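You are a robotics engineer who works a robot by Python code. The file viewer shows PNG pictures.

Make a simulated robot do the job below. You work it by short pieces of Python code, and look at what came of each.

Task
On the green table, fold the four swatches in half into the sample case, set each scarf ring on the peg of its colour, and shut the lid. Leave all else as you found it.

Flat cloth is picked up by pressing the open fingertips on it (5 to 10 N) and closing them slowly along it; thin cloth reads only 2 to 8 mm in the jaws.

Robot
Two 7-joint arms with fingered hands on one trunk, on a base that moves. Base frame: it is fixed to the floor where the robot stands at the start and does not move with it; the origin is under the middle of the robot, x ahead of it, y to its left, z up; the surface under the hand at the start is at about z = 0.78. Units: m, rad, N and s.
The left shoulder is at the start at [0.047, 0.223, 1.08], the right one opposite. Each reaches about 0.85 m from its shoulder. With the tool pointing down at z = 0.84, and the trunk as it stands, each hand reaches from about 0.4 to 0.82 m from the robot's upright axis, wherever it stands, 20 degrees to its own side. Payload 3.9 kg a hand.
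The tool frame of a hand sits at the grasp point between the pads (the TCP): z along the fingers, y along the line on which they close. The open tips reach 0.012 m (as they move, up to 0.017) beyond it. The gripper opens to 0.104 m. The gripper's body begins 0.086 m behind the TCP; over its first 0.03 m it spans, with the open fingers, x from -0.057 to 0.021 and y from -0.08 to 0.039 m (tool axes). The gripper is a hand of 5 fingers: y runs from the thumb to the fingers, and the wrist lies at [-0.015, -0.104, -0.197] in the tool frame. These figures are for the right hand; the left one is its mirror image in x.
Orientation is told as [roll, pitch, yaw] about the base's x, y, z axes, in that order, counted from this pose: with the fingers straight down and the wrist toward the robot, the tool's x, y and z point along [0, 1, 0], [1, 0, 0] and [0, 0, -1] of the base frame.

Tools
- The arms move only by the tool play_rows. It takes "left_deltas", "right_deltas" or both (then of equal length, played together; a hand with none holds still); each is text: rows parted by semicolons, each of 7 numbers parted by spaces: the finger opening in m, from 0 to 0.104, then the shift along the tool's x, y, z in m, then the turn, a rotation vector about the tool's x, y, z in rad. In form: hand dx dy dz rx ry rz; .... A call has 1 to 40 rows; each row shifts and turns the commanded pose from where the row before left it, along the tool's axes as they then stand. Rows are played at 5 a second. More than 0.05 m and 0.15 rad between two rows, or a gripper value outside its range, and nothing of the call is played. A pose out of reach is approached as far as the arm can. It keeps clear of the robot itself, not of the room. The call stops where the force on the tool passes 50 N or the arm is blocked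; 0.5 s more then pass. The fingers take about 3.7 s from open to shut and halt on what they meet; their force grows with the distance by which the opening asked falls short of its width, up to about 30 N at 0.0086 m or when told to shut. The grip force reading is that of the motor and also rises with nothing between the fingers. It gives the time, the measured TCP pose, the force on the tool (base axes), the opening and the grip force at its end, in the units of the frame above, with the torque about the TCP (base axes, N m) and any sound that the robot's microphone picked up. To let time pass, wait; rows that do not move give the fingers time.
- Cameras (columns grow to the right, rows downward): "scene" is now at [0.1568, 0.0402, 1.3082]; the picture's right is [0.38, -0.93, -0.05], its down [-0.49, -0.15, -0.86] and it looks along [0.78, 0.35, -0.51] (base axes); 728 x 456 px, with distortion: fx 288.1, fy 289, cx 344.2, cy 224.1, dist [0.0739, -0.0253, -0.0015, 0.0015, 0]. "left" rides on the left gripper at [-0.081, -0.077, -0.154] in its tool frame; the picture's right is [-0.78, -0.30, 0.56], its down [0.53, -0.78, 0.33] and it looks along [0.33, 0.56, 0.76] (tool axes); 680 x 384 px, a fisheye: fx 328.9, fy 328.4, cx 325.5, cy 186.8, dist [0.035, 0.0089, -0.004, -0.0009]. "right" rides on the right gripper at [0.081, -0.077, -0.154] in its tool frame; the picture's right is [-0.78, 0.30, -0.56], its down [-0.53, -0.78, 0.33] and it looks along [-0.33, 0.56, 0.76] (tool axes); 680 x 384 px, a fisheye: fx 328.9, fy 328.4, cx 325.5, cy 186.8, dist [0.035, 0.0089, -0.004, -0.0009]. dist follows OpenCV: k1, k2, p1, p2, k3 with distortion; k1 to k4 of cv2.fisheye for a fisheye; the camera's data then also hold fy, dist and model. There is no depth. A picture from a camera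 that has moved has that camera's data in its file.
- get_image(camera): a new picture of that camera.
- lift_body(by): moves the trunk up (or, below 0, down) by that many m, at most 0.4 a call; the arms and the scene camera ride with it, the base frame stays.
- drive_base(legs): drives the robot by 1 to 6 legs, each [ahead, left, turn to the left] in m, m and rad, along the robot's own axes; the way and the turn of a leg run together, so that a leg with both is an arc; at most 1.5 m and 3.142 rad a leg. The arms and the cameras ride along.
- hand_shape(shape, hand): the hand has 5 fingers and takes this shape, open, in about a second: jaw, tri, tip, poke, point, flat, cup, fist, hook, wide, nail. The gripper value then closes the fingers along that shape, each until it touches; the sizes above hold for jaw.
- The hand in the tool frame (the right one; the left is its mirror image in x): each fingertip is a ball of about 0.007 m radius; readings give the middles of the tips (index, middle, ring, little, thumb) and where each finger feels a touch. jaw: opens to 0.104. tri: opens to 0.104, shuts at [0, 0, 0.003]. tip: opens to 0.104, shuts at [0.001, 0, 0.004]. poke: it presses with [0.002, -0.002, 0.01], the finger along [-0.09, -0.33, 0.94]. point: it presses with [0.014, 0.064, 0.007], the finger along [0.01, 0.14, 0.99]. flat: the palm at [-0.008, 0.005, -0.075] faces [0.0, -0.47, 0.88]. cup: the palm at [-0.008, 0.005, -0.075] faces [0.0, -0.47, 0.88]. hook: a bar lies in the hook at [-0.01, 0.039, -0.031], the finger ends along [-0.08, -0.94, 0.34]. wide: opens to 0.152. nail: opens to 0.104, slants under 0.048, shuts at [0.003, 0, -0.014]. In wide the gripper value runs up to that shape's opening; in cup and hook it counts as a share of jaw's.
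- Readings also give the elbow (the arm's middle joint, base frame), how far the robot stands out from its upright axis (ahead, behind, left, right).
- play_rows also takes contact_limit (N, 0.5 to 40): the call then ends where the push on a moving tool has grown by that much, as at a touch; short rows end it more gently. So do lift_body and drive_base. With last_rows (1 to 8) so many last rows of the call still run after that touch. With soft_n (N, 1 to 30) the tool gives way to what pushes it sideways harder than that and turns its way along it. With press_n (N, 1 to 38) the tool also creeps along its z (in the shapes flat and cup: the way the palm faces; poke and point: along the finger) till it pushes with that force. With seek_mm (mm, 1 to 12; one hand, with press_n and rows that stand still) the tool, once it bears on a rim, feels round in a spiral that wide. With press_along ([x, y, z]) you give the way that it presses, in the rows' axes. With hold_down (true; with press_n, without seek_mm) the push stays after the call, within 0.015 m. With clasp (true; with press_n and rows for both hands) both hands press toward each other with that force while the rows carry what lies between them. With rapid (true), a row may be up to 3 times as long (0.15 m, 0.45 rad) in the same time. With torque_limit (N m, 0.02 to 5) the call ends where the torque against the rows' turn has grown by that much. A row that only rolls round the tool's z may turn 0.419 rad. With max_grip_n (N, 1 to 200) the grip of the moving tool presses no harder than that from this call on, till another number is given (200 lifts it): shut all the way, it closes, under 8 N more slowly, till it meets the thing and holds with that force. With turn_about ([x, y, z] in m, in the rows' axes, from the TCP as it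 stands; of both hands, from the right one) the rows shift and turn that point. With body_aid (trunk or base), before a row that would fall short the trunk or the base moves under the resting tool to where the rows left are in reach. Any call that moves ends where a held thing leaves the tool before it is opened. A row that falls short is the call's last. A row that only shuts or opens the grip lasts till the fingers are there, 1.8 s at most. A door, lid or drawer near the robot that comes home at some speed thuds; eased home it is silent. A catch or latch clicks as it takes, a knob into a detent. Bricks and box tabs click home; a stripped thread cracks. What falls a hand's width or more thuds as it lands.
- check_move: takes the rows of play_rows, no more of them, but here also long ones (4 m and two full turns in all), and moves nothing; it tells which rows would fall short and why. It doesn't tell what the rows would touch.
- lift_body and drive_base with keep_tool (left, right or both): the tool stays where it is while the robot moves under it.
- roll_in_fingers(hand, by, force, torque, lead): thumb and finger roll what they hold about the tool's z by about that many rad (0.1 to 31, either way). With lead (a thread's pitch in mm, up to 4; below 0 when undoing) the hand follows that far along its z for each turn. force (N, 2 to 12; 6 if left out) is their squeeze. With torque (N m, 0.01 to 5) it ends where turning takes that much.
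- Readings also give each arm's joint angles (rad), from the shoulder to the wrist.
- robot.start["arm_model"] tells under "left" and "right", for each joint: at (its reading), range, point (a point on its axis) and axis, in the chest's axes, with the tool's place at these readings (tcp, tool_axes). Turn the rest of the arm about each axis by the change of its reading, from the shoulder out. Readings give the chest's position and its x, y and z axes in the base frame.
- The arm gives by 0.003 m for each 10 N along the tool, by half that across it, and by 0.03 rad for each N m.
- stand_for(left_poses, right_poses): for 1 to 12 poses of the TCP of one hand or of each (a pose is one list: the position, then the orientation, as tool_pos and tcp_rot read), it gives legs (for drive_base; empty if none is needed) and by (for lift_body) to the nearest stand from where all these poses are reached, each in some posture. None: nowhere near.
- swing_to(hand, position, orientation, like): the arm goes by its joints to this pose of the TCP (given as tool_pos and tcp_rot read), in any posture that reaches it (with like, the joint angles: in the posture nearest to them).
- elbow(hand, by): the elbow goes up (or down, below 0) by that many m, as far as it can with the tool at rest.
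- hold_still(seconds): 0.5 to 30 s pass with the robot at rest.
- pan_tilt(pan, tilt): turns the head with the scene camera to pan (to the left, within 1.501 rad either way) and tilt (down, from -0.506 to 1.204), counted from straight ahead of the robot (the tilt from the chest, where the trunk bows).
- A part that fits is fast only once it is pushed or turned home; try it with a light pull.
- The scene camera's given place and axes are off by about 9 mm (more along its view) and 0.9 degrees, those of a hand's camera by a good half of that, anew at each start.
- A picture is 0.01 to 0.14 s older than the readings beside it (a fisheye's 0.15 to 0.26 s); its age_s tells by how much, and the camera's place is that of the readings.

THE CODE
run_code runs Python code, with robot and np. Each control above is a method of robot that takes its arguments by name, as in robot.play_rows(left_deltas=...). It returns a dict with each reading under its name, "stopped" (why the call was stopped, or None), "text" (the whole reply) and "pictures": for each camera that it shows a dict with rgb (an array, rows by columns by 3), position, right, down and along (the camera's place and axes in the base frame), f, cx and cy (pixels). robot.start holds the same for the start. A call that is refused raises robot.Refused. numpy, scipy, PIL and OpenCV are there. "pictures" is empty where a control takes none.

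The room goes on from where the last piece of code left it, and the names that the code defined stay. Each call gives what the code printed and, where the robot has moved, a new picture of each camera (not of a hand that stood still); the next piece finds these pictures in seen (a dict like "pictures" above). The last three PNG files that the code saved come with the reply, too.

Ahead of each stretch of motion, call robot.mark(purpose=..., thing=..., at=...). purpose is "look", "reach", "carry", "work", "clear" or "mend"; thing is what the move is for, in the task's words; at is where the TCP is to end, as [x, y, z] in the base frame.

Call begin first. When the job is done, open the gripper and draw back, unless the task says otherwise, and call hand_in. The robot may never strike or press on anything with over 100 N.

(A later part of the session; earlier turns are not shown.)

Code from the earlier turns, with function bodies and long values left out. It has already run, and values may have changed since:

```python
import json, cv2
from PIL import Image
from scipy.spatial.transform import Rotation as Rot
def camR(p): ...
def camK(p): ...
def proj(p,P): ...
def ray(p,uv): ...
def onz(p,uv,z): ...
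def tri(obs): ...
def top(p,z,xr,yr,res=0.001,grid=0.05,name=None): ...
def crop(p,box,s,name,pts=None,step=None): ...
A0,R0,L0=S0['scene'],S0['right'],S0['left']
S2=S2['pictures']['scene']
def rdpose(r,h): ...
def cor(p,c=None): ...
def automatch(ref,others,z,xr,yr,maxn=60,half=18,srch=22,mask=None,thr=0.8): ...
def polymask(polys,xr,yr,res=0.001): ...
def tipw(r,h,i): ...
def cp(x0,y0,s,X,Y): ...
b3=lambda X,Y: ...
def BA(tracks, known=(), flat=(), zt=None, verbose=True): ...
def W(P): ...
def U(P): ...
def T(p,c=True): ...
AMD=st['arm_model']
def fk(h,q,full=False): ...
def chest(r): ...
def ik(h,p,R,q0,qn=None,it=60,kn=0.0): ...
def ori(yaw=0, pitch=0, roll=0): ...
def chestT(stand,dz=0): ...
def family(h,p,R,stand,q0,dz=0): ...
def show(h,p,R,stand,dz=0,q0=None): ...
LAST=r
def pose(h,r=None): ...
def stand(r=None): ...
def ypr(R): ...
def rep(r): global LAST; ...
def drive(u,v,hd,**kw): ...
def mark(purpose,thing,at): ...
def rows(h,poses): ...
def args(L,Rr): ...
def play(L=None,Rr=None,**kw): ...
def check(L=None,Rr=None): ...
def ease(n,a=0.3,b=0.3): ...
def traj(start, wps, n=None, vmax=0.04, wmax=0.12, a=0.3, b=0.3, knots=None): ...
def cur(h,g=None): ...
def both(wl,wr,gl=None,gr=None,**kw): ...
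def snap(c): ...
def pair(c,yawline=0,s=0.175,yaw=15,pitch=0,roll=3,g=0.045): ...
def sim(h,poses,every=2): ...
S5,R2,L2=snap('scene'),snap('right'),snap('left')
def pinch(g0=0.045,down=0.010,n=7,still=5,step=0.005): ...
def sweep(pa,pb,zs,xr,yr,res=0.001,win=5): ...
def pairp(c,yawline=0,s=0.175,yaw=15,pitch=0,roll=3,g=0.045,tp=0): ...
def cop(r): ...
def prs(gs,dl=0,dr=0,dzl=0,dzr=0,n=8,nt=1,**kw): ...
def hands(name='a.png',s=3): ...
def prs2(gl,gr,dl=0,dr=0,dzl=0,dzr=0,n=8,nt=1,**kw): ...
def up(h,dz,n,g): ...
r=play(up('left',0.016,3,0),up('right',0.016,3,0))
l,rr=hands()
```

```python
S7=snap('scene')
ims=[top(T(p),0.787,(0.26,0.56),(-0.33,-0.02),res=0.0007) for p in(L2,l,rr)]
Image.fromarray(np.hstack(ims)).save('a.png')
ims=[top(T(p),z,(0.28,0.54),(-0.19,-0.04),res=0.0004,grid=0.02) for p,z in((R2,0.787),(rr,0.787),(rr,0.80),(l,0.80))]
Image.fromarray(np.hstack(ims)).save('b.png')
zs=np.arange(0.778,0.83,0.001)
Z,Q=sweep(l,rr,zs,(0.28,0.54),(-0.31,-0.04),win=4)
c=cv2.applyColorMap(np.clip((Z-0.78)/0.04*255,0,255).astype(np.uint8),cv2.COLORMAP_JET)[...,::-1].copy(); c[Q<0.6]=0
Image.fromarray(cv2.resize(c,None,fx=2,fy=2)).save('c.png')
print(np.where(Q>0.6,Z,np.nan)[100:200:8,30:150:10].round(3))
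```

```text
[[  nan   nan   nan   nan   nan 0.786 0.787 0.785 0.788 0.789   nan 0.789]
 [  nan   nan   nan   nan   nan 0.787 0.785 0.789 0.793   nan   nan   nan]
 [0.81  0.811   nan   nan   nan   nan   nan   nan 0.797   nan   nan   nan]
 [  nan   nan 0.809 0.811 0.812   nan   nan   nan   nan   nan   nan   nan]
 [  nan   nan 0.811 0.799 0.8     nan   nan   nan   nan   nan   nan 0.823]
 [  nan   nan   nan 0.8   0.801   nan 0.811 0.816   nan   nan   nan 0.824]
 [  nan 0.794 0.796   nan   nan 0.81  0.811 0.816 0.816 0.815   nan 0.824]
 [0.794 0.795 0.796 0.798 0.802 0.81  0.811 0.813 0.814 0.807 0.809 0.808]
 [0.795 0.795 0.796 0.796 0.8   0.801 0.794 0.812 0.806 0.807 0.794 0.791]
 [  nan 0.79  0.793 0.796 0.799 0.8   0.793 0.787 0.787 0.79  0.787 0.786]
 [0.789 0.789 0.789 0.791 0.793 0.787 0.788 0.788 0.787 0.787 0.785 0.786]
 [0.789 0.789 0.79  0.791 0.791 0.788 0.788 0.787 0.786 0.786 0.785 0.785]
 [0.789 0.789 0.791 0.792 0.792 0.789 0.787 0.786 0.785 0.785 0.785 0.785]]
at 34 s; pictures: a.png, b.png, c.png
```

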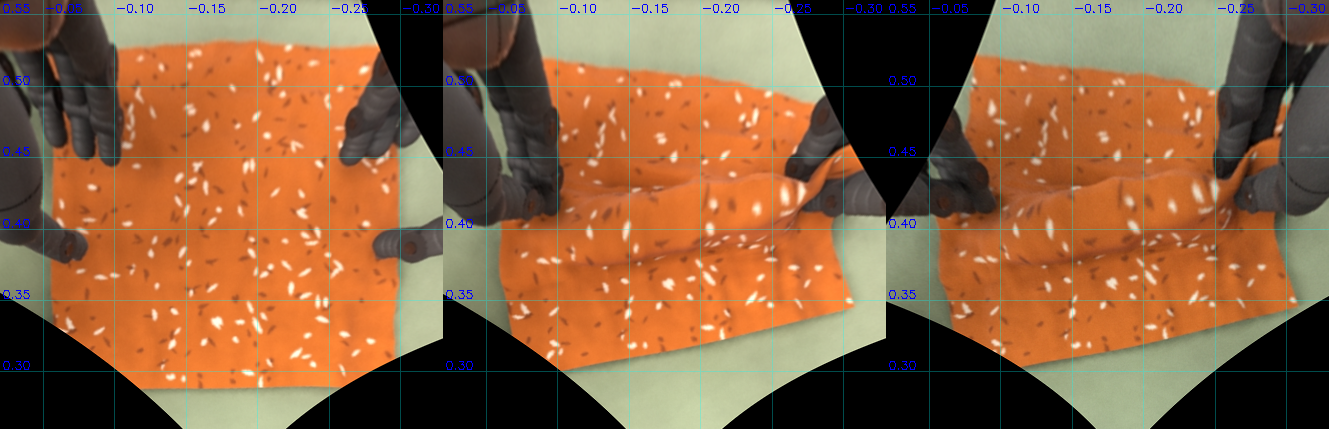

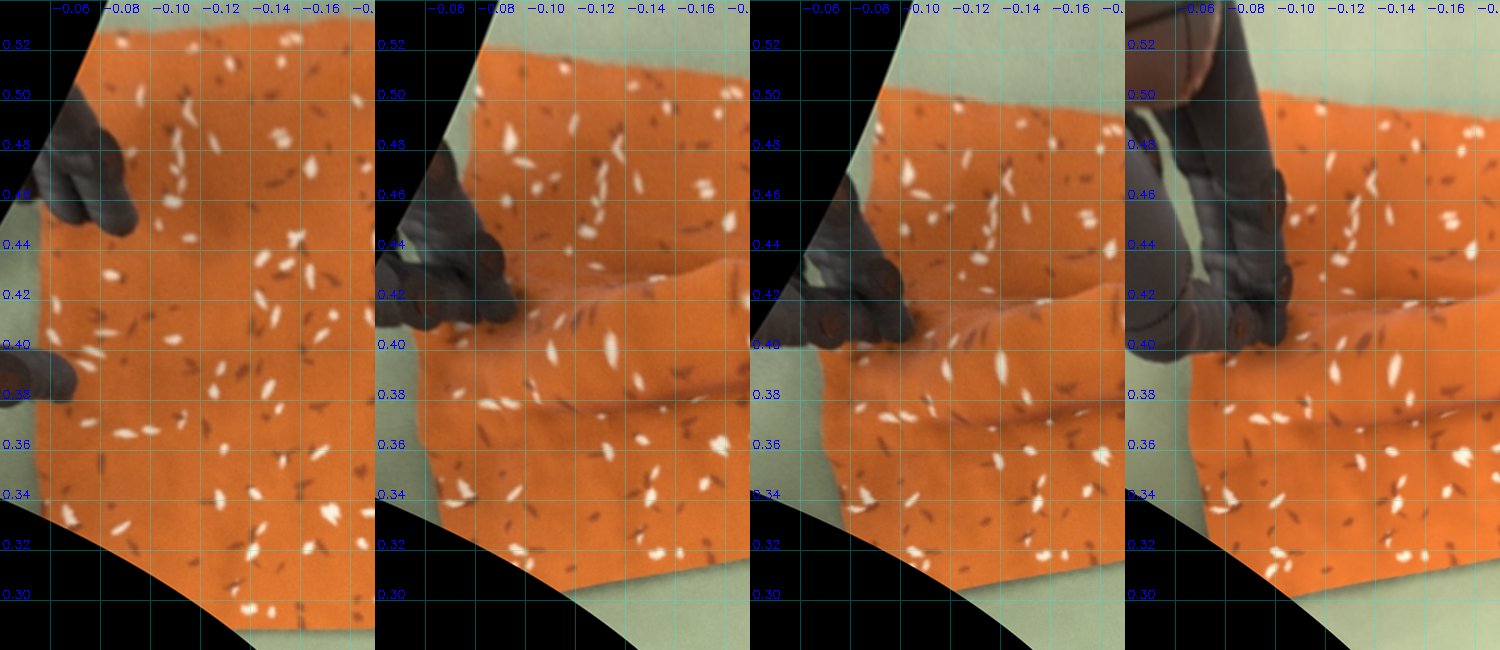

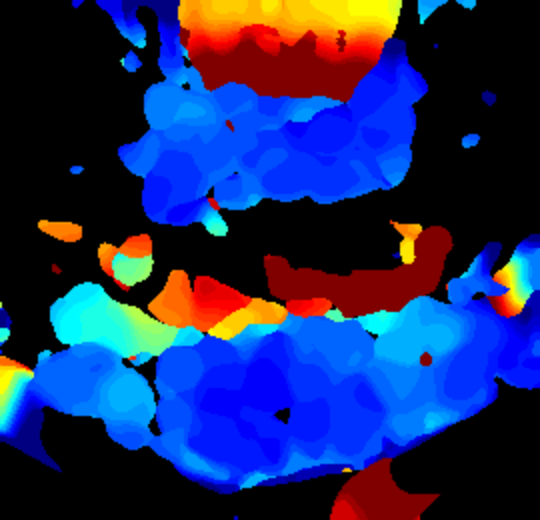

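```python
mark('mend','orange swatch',(0.404,-0.10,0.792))
Ql=ori(-6,1.0,-3); pr,Qr=pose('right'); Qr2=ori(21,1,5)
w1=(np.array([0.404,-0.094,0.822]),Ql,0.065); w2=(np.array([0.404,-0.10,0.801]),Ql,0.065)
L=traj(cur('left',0.065),[w1],n=4)+[w1]*6+traj(w1,[w2],n=5)
Rr=traj((pr,Qr,0),[(pr+[0,0,0.004],Qr2,0)],n=6); Rr+=[Rr[-1]]*(len(L)-6)
r=play(L,Rr)
def prs1(h,gs,d=0,dz=0,n=8,nt=1,**kw):
    s='; '.join('%.4f 0 0 %.5f %.5f 0 0'%(g,dz/len(gs),-np.radians(d)/nt if i<nt else 0) for i,g in enumerate(gs))
    r=rep(robot.play_rows(**{h+'_deltas':s},press_n=n,hold_down=True,**kw)); cop(r); return r
r=prs1('left',[0.065]*7,max_grip_n=6)
l,rr=hands('b.png')
```

```text
t 37.5 stopped: None stand [-0.    -0.224  5.043] chest [ 0.01  -0.221  1.084]
  left [ 0.4041 -0.1013  0.8011] [-6.   0.8 -2.9] F [-0.1  0.  -0.1] w 0.065 gf 0.1 elbow [0.202 0.196 0.877] q [ 0.84  0.61 -0.97  2.31  0.47 -1.66  1.03]
  right [ 0.4046 -0.2626  0.808 ] [20.7  0.9  5.2] F [ 0.   0.  -0.1] w 0.0029 gf 30.4 elbow [ 0.338 -0.626  1.068] q [ 1.67  0.75 -1.86  2.35 -2.48  1.21 -1.56]
  * left joints allow a turn about the tool's z of : [4.189, -0.524]
  * right joints allow a turn about the tool's z of : [5.236, -0.873]
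t 39.4 stopped: None stand [-0.    -0.224  5.043] chest [ 0.009 -0.221  1.085]
  left [ 0.405  -0.1017  0.7925] [-5.9  0.8 -2.9] F [-0.1  0.6  8.8] w 0.0679 gf 6.3 elbow [0.198 0.196 0.874] q [ 0.82  0.61 -0.98  2.3   0.44 -1.63  1.03]
  right [ 0.4042 -0.2628  0.8079] [20.7  0.9  5.2] F [-0.  -0.1  0. ] w 0.0029 gf 30.0 elbow [ 0.338 -0.626  1.067] q [ 1.67  0.75 -1.86  2.35 -2.48  1.21 -1.56]
  * left_mean force : [-0.12, 0.26, 5.45]
  * left_still pressing with : 8
  * right_mean force : [-0.01, -0.02, -0.09]
  * left joints allow a turn about the tool's z of : [4.189, -0.524]
  cop left F [ 0.2 -0.  -8.8] y -0.0234 x 0.0031 tips [[-0.0063, 0.0391, 0.0047], [0.0111, 0.0385, 0.0042], [-0.0003, -0.0406, 0.0036]]
  cop right F [-0.1 -0.1 -0. ] y None x None tips [[0.0069, 0.0093, 0.0048], [-0.012, 0.0126, 0.0044], [-0.0022, 0.0044, -0.0019]]
at 39 s; pictures: scene, right, left, b.png
```

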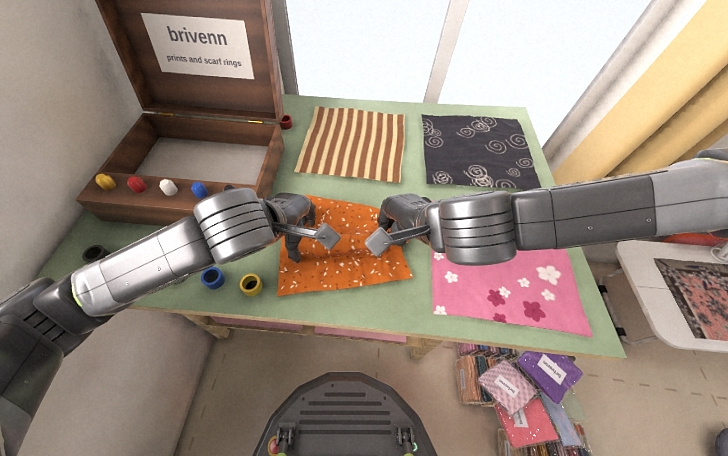

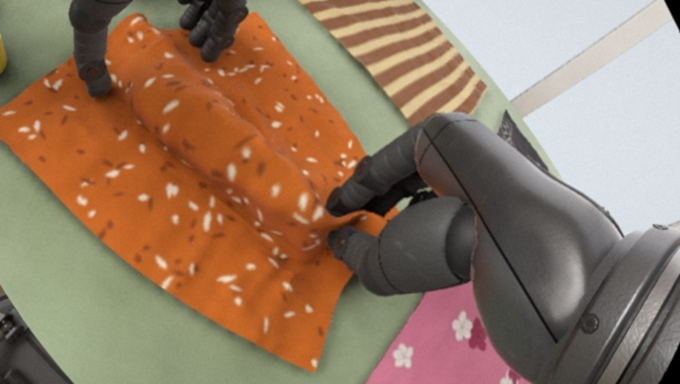

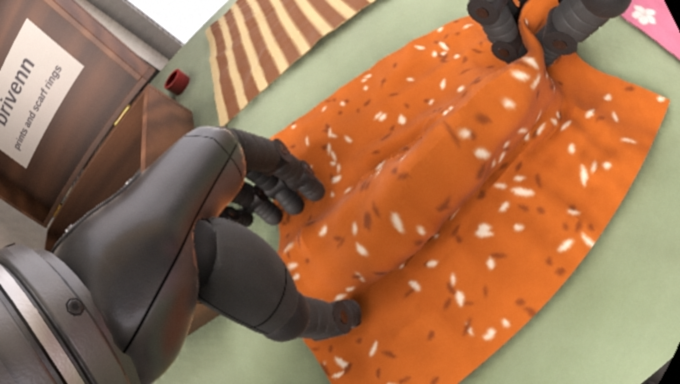

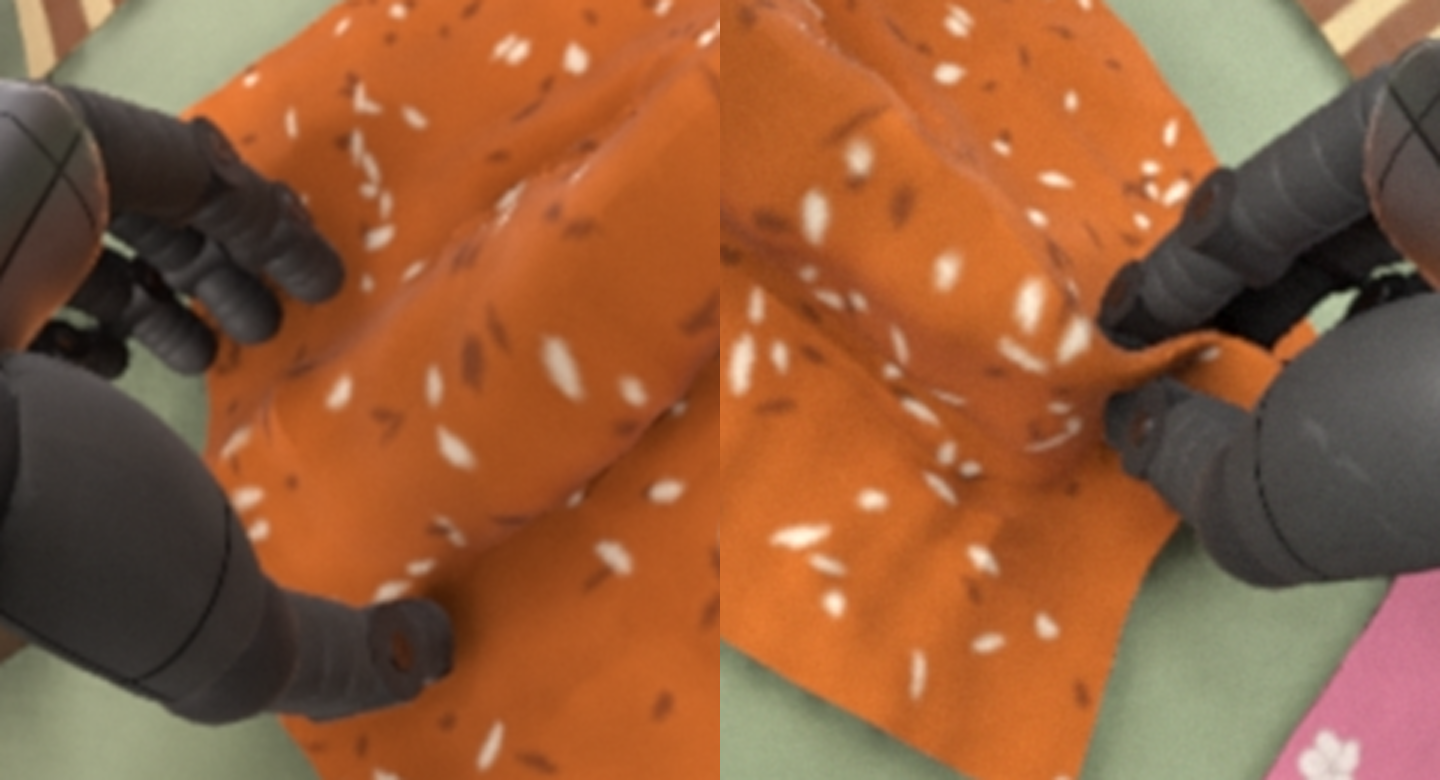

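```python
r=prs1('left',[0.06,0.055,0.05,0.045,0.04,0.035,0.03],max_grip_n=6)
l,rr=hands('b.png')
```

```text
t 41.3 stopped: None stand [-0.    -0.224  5.043] chest [ 0.01  -0.221  1.084]
  left [ 0.4046 -0.1021  0.792 ] [-6.   0.8 -2.9] F [-3.2  0.5  5.2] w 0.0492 gf 6.2 elbow [0.198 0.196 0.874] q [ 0.82  0.61 -0.98  2.3   0.44 -1.63  1.03]
  right [ 0.4044 -0.2629  0.8081] [20.7  0.9  5.2] F [-0.2 -0.3 -0.2] w 0.0029 gf 29.9 elbow [ 0.338 -0.626  1.068] q [ 1.67  0.75 -1.86  2.35 -2.48  1.21 -1.56]
  * left_mean force : [-2.13, 0.52, 7.68]
  * left_still pressing with : 8
  * right_mean force : [-0.01, -0.09, -0.14]
  * left joints allow a turn about the tool's z of : [4.189, -0.524]
  cop left F [-0.1 -3.1 -5.2] y -0.0168 x -0.0035 tips [[-0.006, 0.0297, 0.0033], [0.0108, 0.0317, 0.0027], [0.0, -0.0314, 0.0028]]
  cop right F [-0.2 -0.2  0.2] y None x None tips [[0.0069, 0.0093, 0.0048], [-0.012, 0.0126, 0.0044], [-0.0022, 0.0044, -0.0019]]
at 41 s; pictures: scene, left, b.png
```

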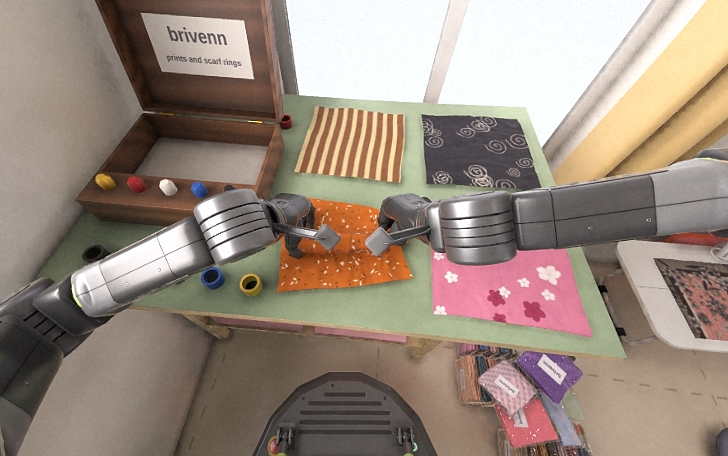

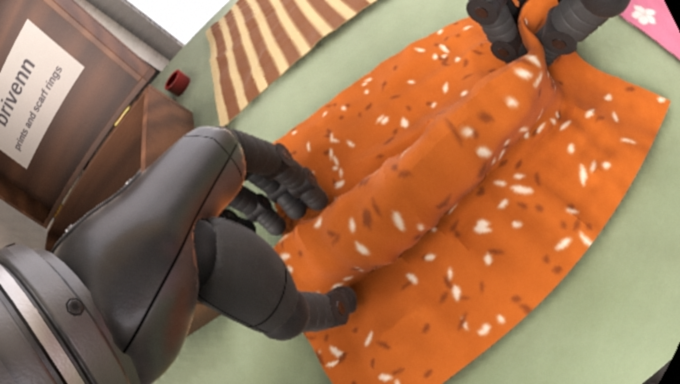

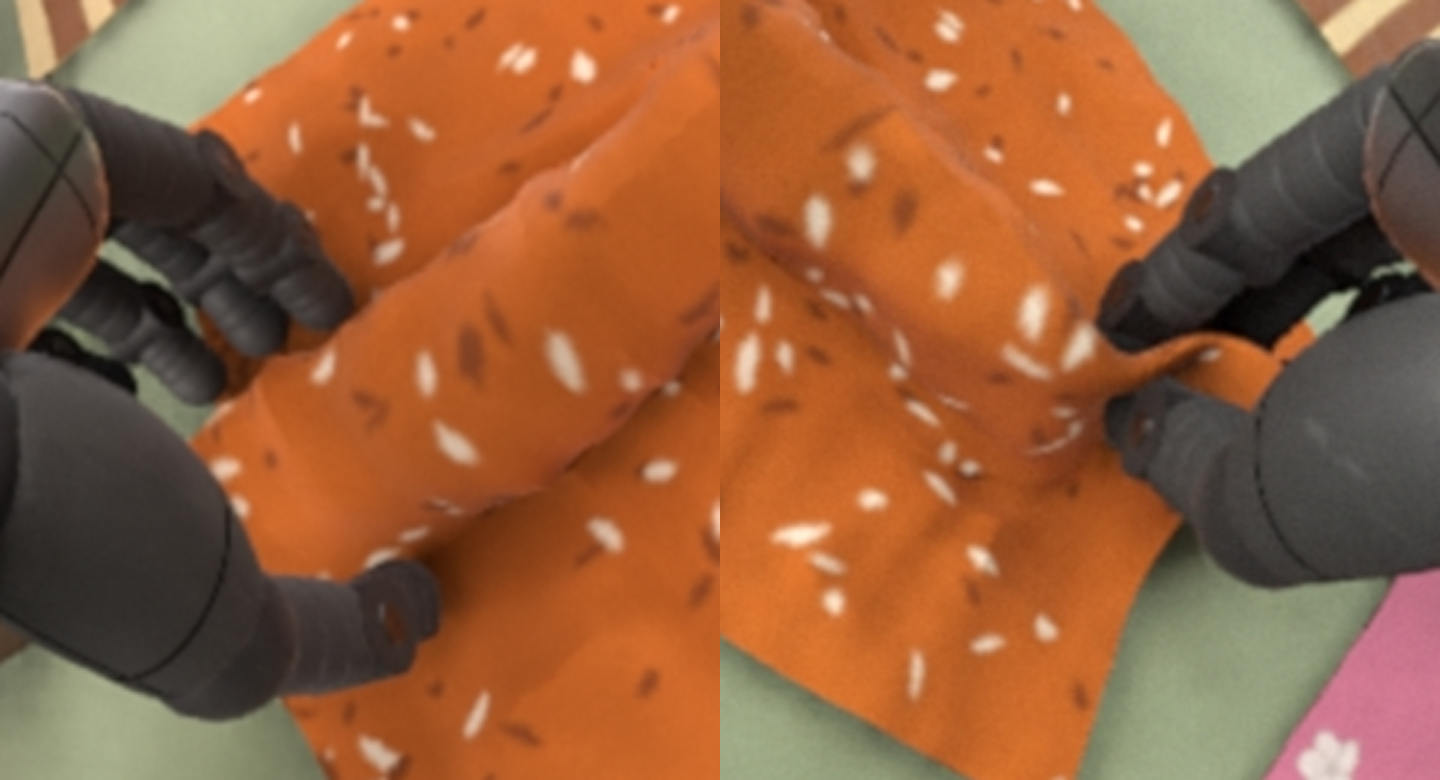

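```python
r=prs1('left',[0.0]*10,max_grip_n=6,n=7)
l,rr=hands('b.png')
```

```text
t 44.2 stopped: None stand [-0.    -0.224  5.043] chest [ 0.01  -0.222  1.085]
  left [ 0.4069 -0.1018  0.7921] [-6.   1.6 -2.9] F [ 4.4 -0.3  6.4] w 0.0236 gf 6.3 elbow [0.196 0.197 0.873] q [ 0.82  0.62 -0.98  2.3   0.43 -1.62  1.03]
  right [ 0.4047 -0.2629  0.808 ] [20.7  0.9  5.2] F [ 0.  -0.4  0. ] w 0.0029 gf 30.1 elbow [ 0.338 -0.626  1.068] q [ 1.67  0.75 -1.86  2.35 -2.48  1.21 -1.56]
  * left_mean force : [3.26, 0.19, 6.79]
  * left_still pressing with : 7
  * right_mean force : [0.13, -0.29, -0.05]
  * left joints allow a turn about the tool's z of : [4.189, -0.524]
  cop left F [-0.2  4.6 -6.3] y 0.0362 x 0.0025 tips [[-0.0066, 0.0155, 0.003], [0.0104, 0.0226, 0.0048], [-0.0005, -0.0122, 0.0015]]
  cop right F [-0.4 -0.1 -0. ] y None x None tips [[0.0069, 0.0093, 0.0048], [-0.012, 0.0126, 0.0044], [-0.0022, 0.0044, -0.0019]]
at 44 s; pictures: scene, left, b.png
```

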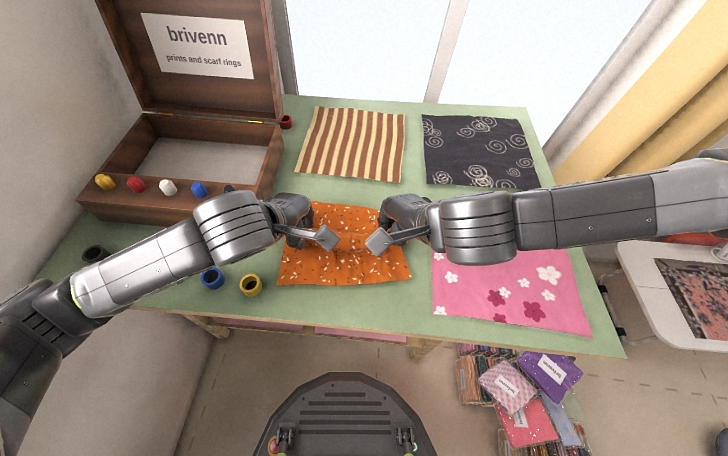

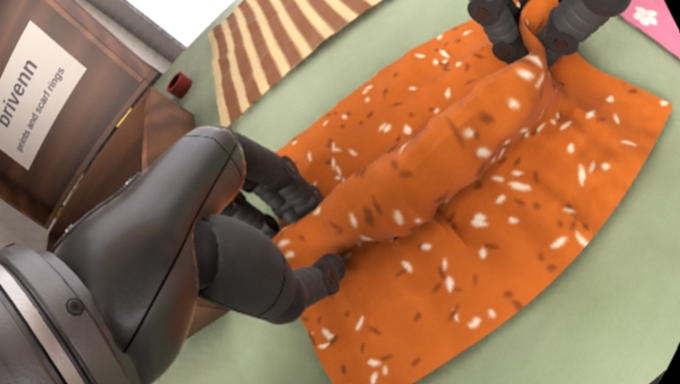

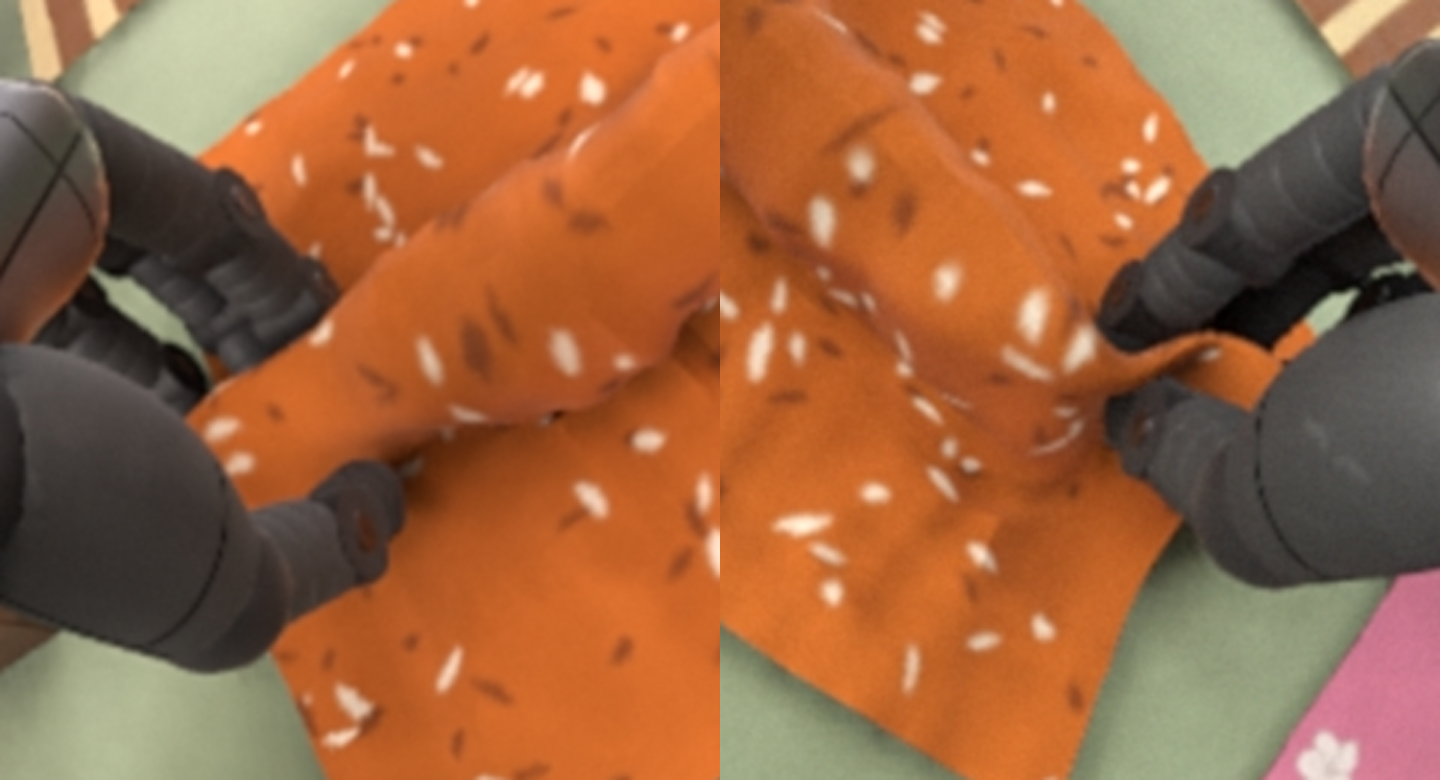

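```python
r=prs1('left',[0.0]*5,max_grip_n=14,n=3)
l,rr=hands('b.png')
```

```text
t 45.5 stopped: None stand [-0.    -0.224  5.043] chest [ 0.01  -0.221  1.085]
  left [ 0.4055 -0.1017  0.7912] [-6.   1.1 -2.9] F [ 1.  -0.2  5.1] w 0.0129 gf 14.3 elbow [0.197 0.196 0.873] q [ 0.82  0.62 -0.98  2.3   0.44 -1.63  1.03]
  right [ 0.4046 -0.2628  0.808 ] [20.7  0.9  5.2] F [ 0.1 -0.4  0. ] w 0.0029 gf 30.1 elbow [ 0.338 -0.626  1.068] q [ 1.68  0.75 -1.86  2.35 -2.48  1.21 -1.56]
  * left_mean force : [1.62, 0.25, 4.02]
  * left_still pressing with : 3
  * right_mean force : [0.2, -0.32, 0.06]
  * left joints allow a turn about the tool's z of : [4.189, -0.524]
  cop left F [-0.3  1.1 -5.1] y 0.0184 x 0.0128 tips [[-0.0065, 0.0099, 0.003], [0.0107, 0.0107, 0.0035], [-0.0011, -0.0044, -0.0011]]
  cop right F [-0.4 -0.  -0. ] y None x None tips [[0.0069, 0.0093, 0.0048], [-0.012, 0.0126, 0.0044], [-0.0022, 0.0044, -0.0019]]
at 46 s; pictures: scene, left, b.png
```

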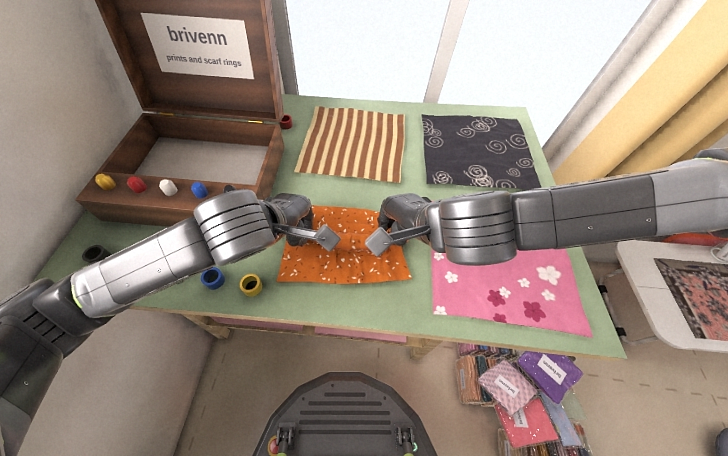

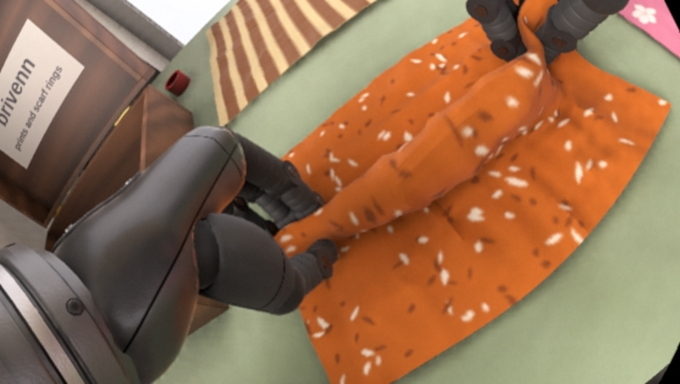

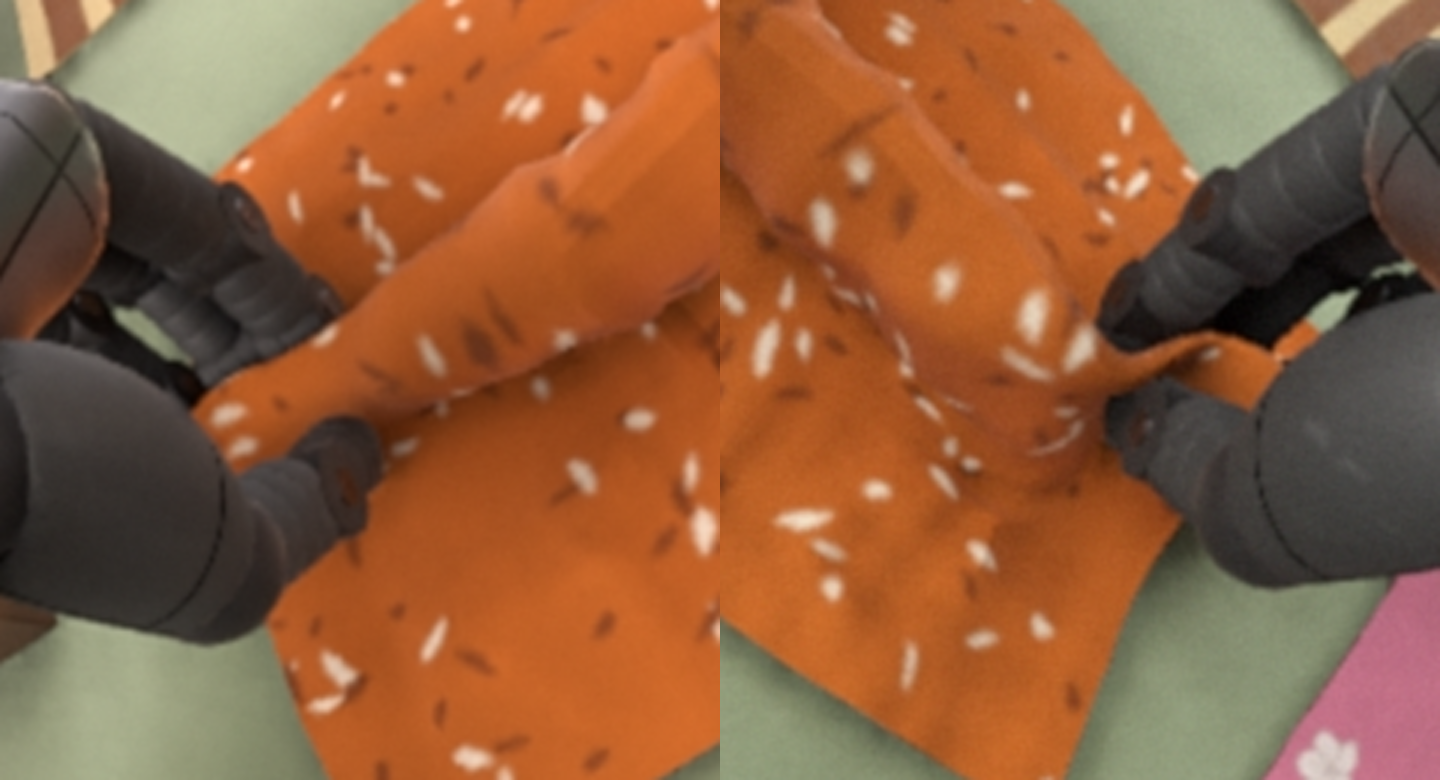

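```python
mark('work','orange swatch',(0.44,-0.10,0.985))
Ql=ori(-6,1,-3); Qr=ori(21,1,5)
wl=[((0.405,-0.1017,0.83),Ql,0),((0.407,-0.1017,0.90),Ql,0),((0.45,-0.1017,0.985),ori(-6,6,-3),0)]
wr=[((0.405,-0.2628,0.83),Qr,0),((0.407,-0.2628,0.90),Qr,0),((0.45,-0.2628,0.985),ori(21,6,5),0)]
kn=[0,0.045,0.115,0.21]
L=traj(cur('left',0),wl,n=12,knots=kn); Rr=traj(cur('right',0),wr,n=12,knots=kn)
check(L,Rr); r=play(L,Rr)
```

```text
every row is in reach
left fingertips at the last pose, as now bent (base frame): [[0.471, -0.019, 0.981], [0.471, -0.002, 0.981], [0.466, 0.014, 0.983], [0.466, 0.029, 0.994], [0.456, -0.015, 0.984]]
right fingertips at the last pose, as now bent (base frame): [[0.496, -0.16, 0.982], [0.508, -0.175, 0.981], [0.509, -0.192, 0.982], [0.519, -0.205, 0.994], [0.496, -0.171, 0.987]]
t 48.3 stopped: None stand [-0.    -0.224  5.043] chest [ 0.01  -0.221  1.085]
  left [ 0.4503 -0.1014  0.9836] [-5.9  5.8 -3. ] F [-0.5  0.3 -0.8] w 0.005 gf 13.8 elbow [0.286 0.202 1.029] q [ 1.48  0.61 -0.99  2.21  0.96 -1.76  1.15]
  right [ 0.4501 -0.2622  0.9851] [21.2  6.1  5.1] F [-0.2 -0.1 -0.3] w 0.0029 gf 29.6 elbow [ 0.317 -0.639  1.159] q [ 2.03  0.8  -1.6   2.26 -1.95  1.25 -1.83]
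  * left joints allow a turn about the tool's z of : [4.014, -2.443]
  * right joints allow a turn about the tool's z of : [5.585, -0.698]
at 48 s; pictures: scene, right, left
```

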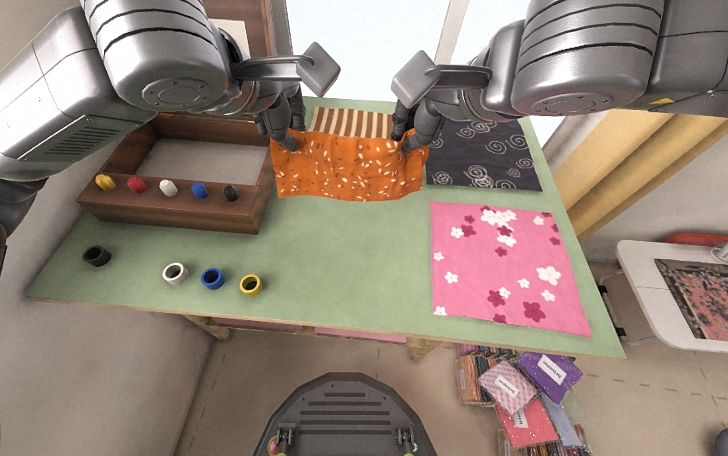

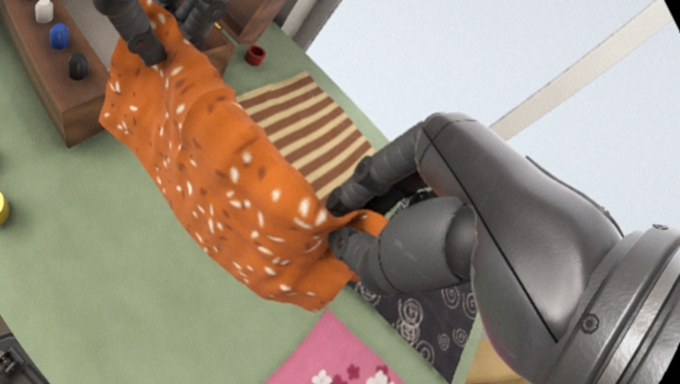

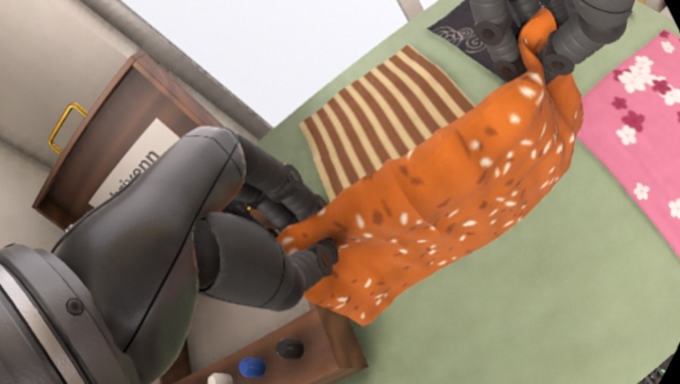

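```python
S8,l,rr=snap('scene'),snap('left'),snap('right')
crop(S8,(250,100,450,220),5,'a.png'); crop(l,(260,0,600,340),3,'b.png'); crop(rr,(80,0,420,340),3,'c.png')
print(tri([(T(S8),(279,195)),(T(l),(365,325)),(T(rr),(100,118))]))
print(tri([(T(S8),(424,189)),(T(l),(583,118)),(T(rr),(320,310))]))
```

```text
(array([ 0.4254, -0.0722,  0.8981]), [0.0003, 0.0006, 0.0009])
(array([ 0.458 , -0.3085,  0.9005]), [0.0012, 0.0022, 0.0019])
at 49 s; pictures: a.png, b.png, c.png
```

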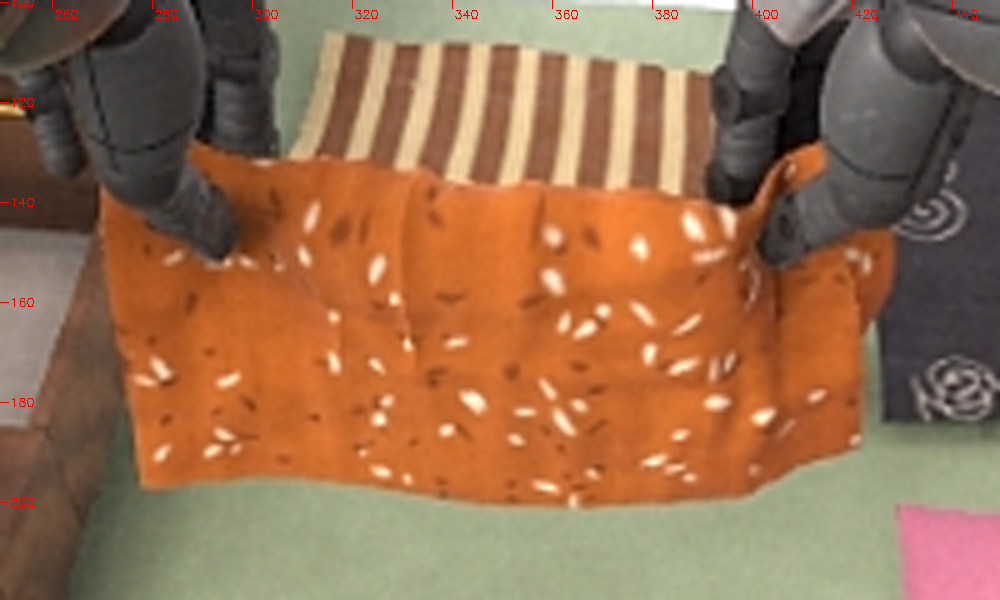

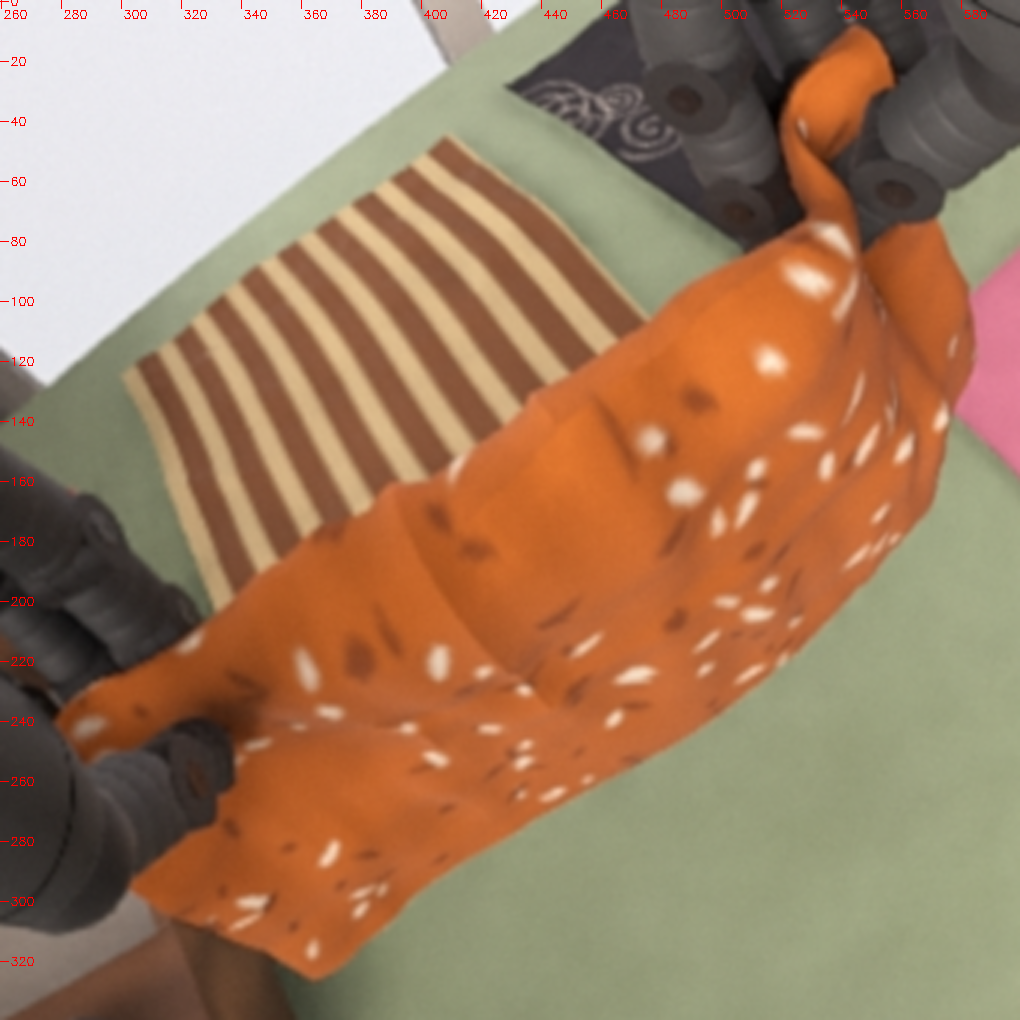

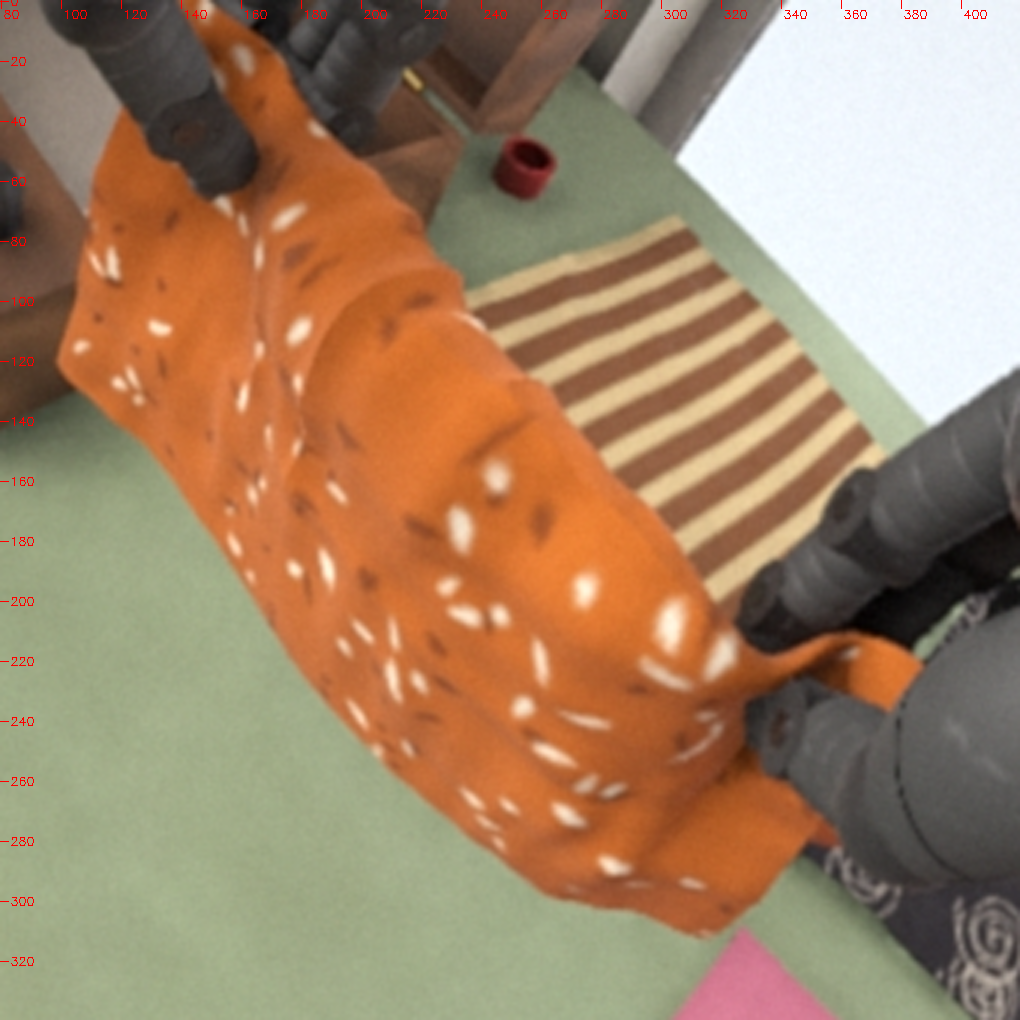

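```python
def onv(p,uv,v):
    d=ray(p,uv); o=np.array(p['position']); return o+d*((v-o[1])/d[:,1])[:,None]
print('recess corner',tri([(T(A0),(110,343)),(T(S2),(271,138))]),onv(T(A0),[(110,343),(0,180),(75,338)],0.345))
print('frame corner',tri([(T(A0),(75,338)),(T(S2),(240,133))]))
S8t=T(S8); print('table left edge',onz(S8t,[(23,295),(80,213)],0.78),'floor line',onz(S8t,[(215,350),(175,430)],0.0))
import copy
AMD_hard=copy.deepcopy(AMD)
def soft(m=0.25):
    for h in AMD:
        R_=np.array(AMD_hard[h]['range']); R_[[0,2,4,5,6],0]+=m; R_[[0,2,4,5,6],1]-=m; AMD[h]['range']=R_.tolist()
AMD=copy.deepcopy(AMD_hard); soft()
def simS(h,poses,stand_,q,dz=0,every=3,pr=True):
    C,CR=chestT(stand_,dz); E=[];er=[];Qs=[]
    for i,(p,R,g) in enumerate(poses):
        q,e=ik(h,CR.T@(p-C),CR.T@R,q); t,Rt,P,A=fk(h,q,True); E.append(C+CR@P[3]); er.append(e); Qs.append(q)
        if pr and (i%every==0 or i==len(poses)-1): print('  ',h,i,np.round(p,3),'elbow',E[-1].round(3),q.round(2),round(e,4))
    return np.array(E),np.array(er),np.array(Qs)
def ride(p,R,s0,s1):
    Q=Rot.from_euler('z',s1[2]-s0[2],degrees=True).as_matrix()
    return np.array([s1[0],s1[1],0])+Q@(p-np.array([s0[0],s0[1],0])),Q@R
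def laywps(s,zf,vc=0.144,yl=-8,yr=20,rl=-3,rr_=4):
    K=[(0.425,0.975,10),(0.425,0.935,8),(0.46,0.910,5),(0.505,0.882,2),(0.545,0.845,0),(0.572,zf+0.028,-3),(0.597,zf+0.018,-5)]
    return [((u,vc+s/2,z),ori(yl,p,rl),0) for u,z,p in K],[((u,vc-s/2,z),ori(yr,p,rr_),0) for u,z,p in K]
wl,wr=laywps(0.161,0.79)
for P_,dz in(((0.05,-0.22,18),0),((0.05,-0.26,22),0),((0.05,-0.22,18),0.08),((0.05,-0.25,22),0.08),((0.03,-0.25,25),0.0)):
    print(P_,dz)
    for h,w in(('left',wl),('right',wr)):
        p,R=ride(*pose(h),stand(),P_); tr_=traj((p,R,0),w,n=30)
        E,er,Qs=simS(h,tr_,P_,np.array(LAST[h+'_joint angles']),dz,pr=False)
        i=E[:,1].argmax(); print('  ',h,'max v elbow',E[i].round(3),'end',E[-1].round(3),'err',er.max().round(4),'q2 min',Qs[:,1].min().round(2),'q4',Qs[:,3].min().round(2),Qs[:,3].max().round(2))
```

```text
recess corner (array([0.3148, 0.3259, 1.0286]), [0.0003, 0.0003]) [[0.3248 0.345  1.0114]
 [0.3273 0.345  1.2173]
 [0.3024 0.345  1.0492]]
frame corner (array([0.3611, 0.4782, 0.9497]), [0.0022, 0.0022])
table left edge [[0.2635 0.3435 0.78  ]
 [0.4323 0.35   0.78  ]] floor line [[0.3215 0.3285 0.    ]
 [0.0625 0.3751 0.    ]]
(0.05, -0.22, 18) 0
   left max v elbow [0.02  0.333 1.042] end [0.213 0.257 0.978] err 0.0002 q2 min 0.63 q4 1.13 2.23
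   right max v elbow [ 0.448 -0.275  1.166] end [ 0.465 -0.285  1.07 ] err 0.0001 q2 min -0.09 q4 1.08 2.24
(0.05, -0.26, 22) 0
   left max v elbow [0.016 0.289 1.03 ] end [0.218 0.203 0.99 ] err 0.0002 q2 min 0.51 q4 0.87 2.21
   right max v elbow [ 0.445 -0.277  1.164] end [ 0.463 -0.285  1.065] err 0.0001 q2 min -0.12 q4 0.97 2.24
(0.05, -0.22, 18) 0.08
   left max v elbow [0.004 0.332 1.122] end [0.213 0.249 1.039] err 0.0002 q2 min 0.61 q4 1.02 2.27
   right max v elbow [ 0.457 -0.269  1.172] end [ 0.454 -0.276  1.095] err 0.0002 q2 min -0.1 q4 0.97 2.29
(0.05, -0.25, 22) 0.08
   left max v elbow [-0.002  0.298  1.108] end [0.219 0.202 1.046] err 0.0002 q2 min 0.47 q4 0.78 2.25
   right max v elbow [ 0.459 -0.268  1.17 ] end [ 0.456 -0.277  1.093] err 0.0002 q2 min -0.1 q4 0.91 2.29
(0.03, -0.25, 25) 0.0
   left max v elbow [0.021 0.292 1.019] end [0.223 0.18  1.005] err 0.0002 q2 min 0.32 q4 0.63 2.2
   right max v elbow [ 0.448 -0.277  1.154] end [ 0.461 -0.285  1.066] err 0.0001 q2 min -0.01 q4 1.02 2.24
at 49 s; pictures: none, as the robot has not moved
```

```python
qn=np.array(LAST['left_joint angles'])
for P_,dz,pit in(((0.05,-0.24,20),0,10),((0.05,-0.24,20),0,22),((0.05,-0.24,20),0.08,10),((0.05,-0.24,20),0.08,20)):
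    F=family('left',(0.425,0.225,0.97),ori(-6,pit,-3),P_,qn,dz)
    print(P_,dz,pit)
    F=[f for f in F if f[1][2]<1.08+dz]; F.sort(key=lambda f:f[1][1])
    for q,e in F[::max(1,len(F)//5)]: print('    ',q.round(2),e.round(3))
```

```text
(0.05, -0.24, 20) 0 10
     [ 0.83  0.78 -0.01  1.92  1.15 -1.65  0.  ] [0.096 0.258 0.914]
     [ 0.86  0.99 -0.2   1.92  1.29 -1.44  0.08] [0.055 0.288 0.957]
     [ 0.98  1.16 -0.45  1.92  1.4  -1.25  0.13] [0.027 0.304 1.002]
     [ 1.18  1.26 -0.74  1.92  1.48 -1.12  0.15] [0.012 0.311 1.038]
     [ 1.42  1.32 -1.03  1.92  1.53 -1.03  0.15] [0.004 0.313 1.063]
(0.05, -0.24, 20) 0 22
     [ 0.69  0.53  0.29  2.01  1.02 -1.68 -0.18] [0.116 0.202 0.853]
     [ 0.6   0.88  0.09  2.01  1.23 -1.33 -0.01] [0.039 0.262 0.904]
     [ 0.63  1.21 -0.18  2.01  1.39 -0.98  0.09] [-0.016  0.298  0.986]
     [ 0.92  1.4  -0.59  2.01  1.48 -0.77  0.12] [-0.034  0.307  1.044]
     [ 1.57  1.46 -1.33  2.01  1.54 -0.65  0.13] [-0.04   0.308  1.078]
(0.05, -0.24, 20) 0.08 10
     [ 0.61  0.54  0.18  1.94  0.94 -1.67 -0.2 ] [0.098 0.198 0.922]
     [ 0.59  0.88 -0.07  1.94  1.16 -1.36 -0.02] [0.037 0.26  0.981]
     [ 0.72  1.17 -0.42  1.94  1.31 -1.06  0.09] [0.003 0.297 1.057]
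     [ 1.04  1.31 -0.85  1.94  1.4  -0.88  0.14] [-0.006  0.309  1.109]
     [ 1.42  1.36 -1.3   1.94  1.45 -0.77  0.16] [-0.008  0.312  1.141]
(0.05, -0.24, 20) 0.08 20
     [ 0.58  0.26  0.44  2.    0.82 -1.73 -0.45] [0.132 0.126 0.885]
     [ 0.43  0.71  0.16  2.    1.1  -1.32 -0.17] [0.031 0.22  0.93 ]
     [ 0.43  1.17 -0.18  2.    1.29 -0.86  0.03] [-0.029  0.288  1.041]
     [ 0.82  1.4  -0.74  2.    1.38 -0.6   0.13] [-0.037  0.306  1.115]
     [ 1.35  1.44 -1.33  2.    1.4  -0.5   0.16] [-0.036  0.309  1.144]
at 49 s; pictures: none, as the robot has not moved
```

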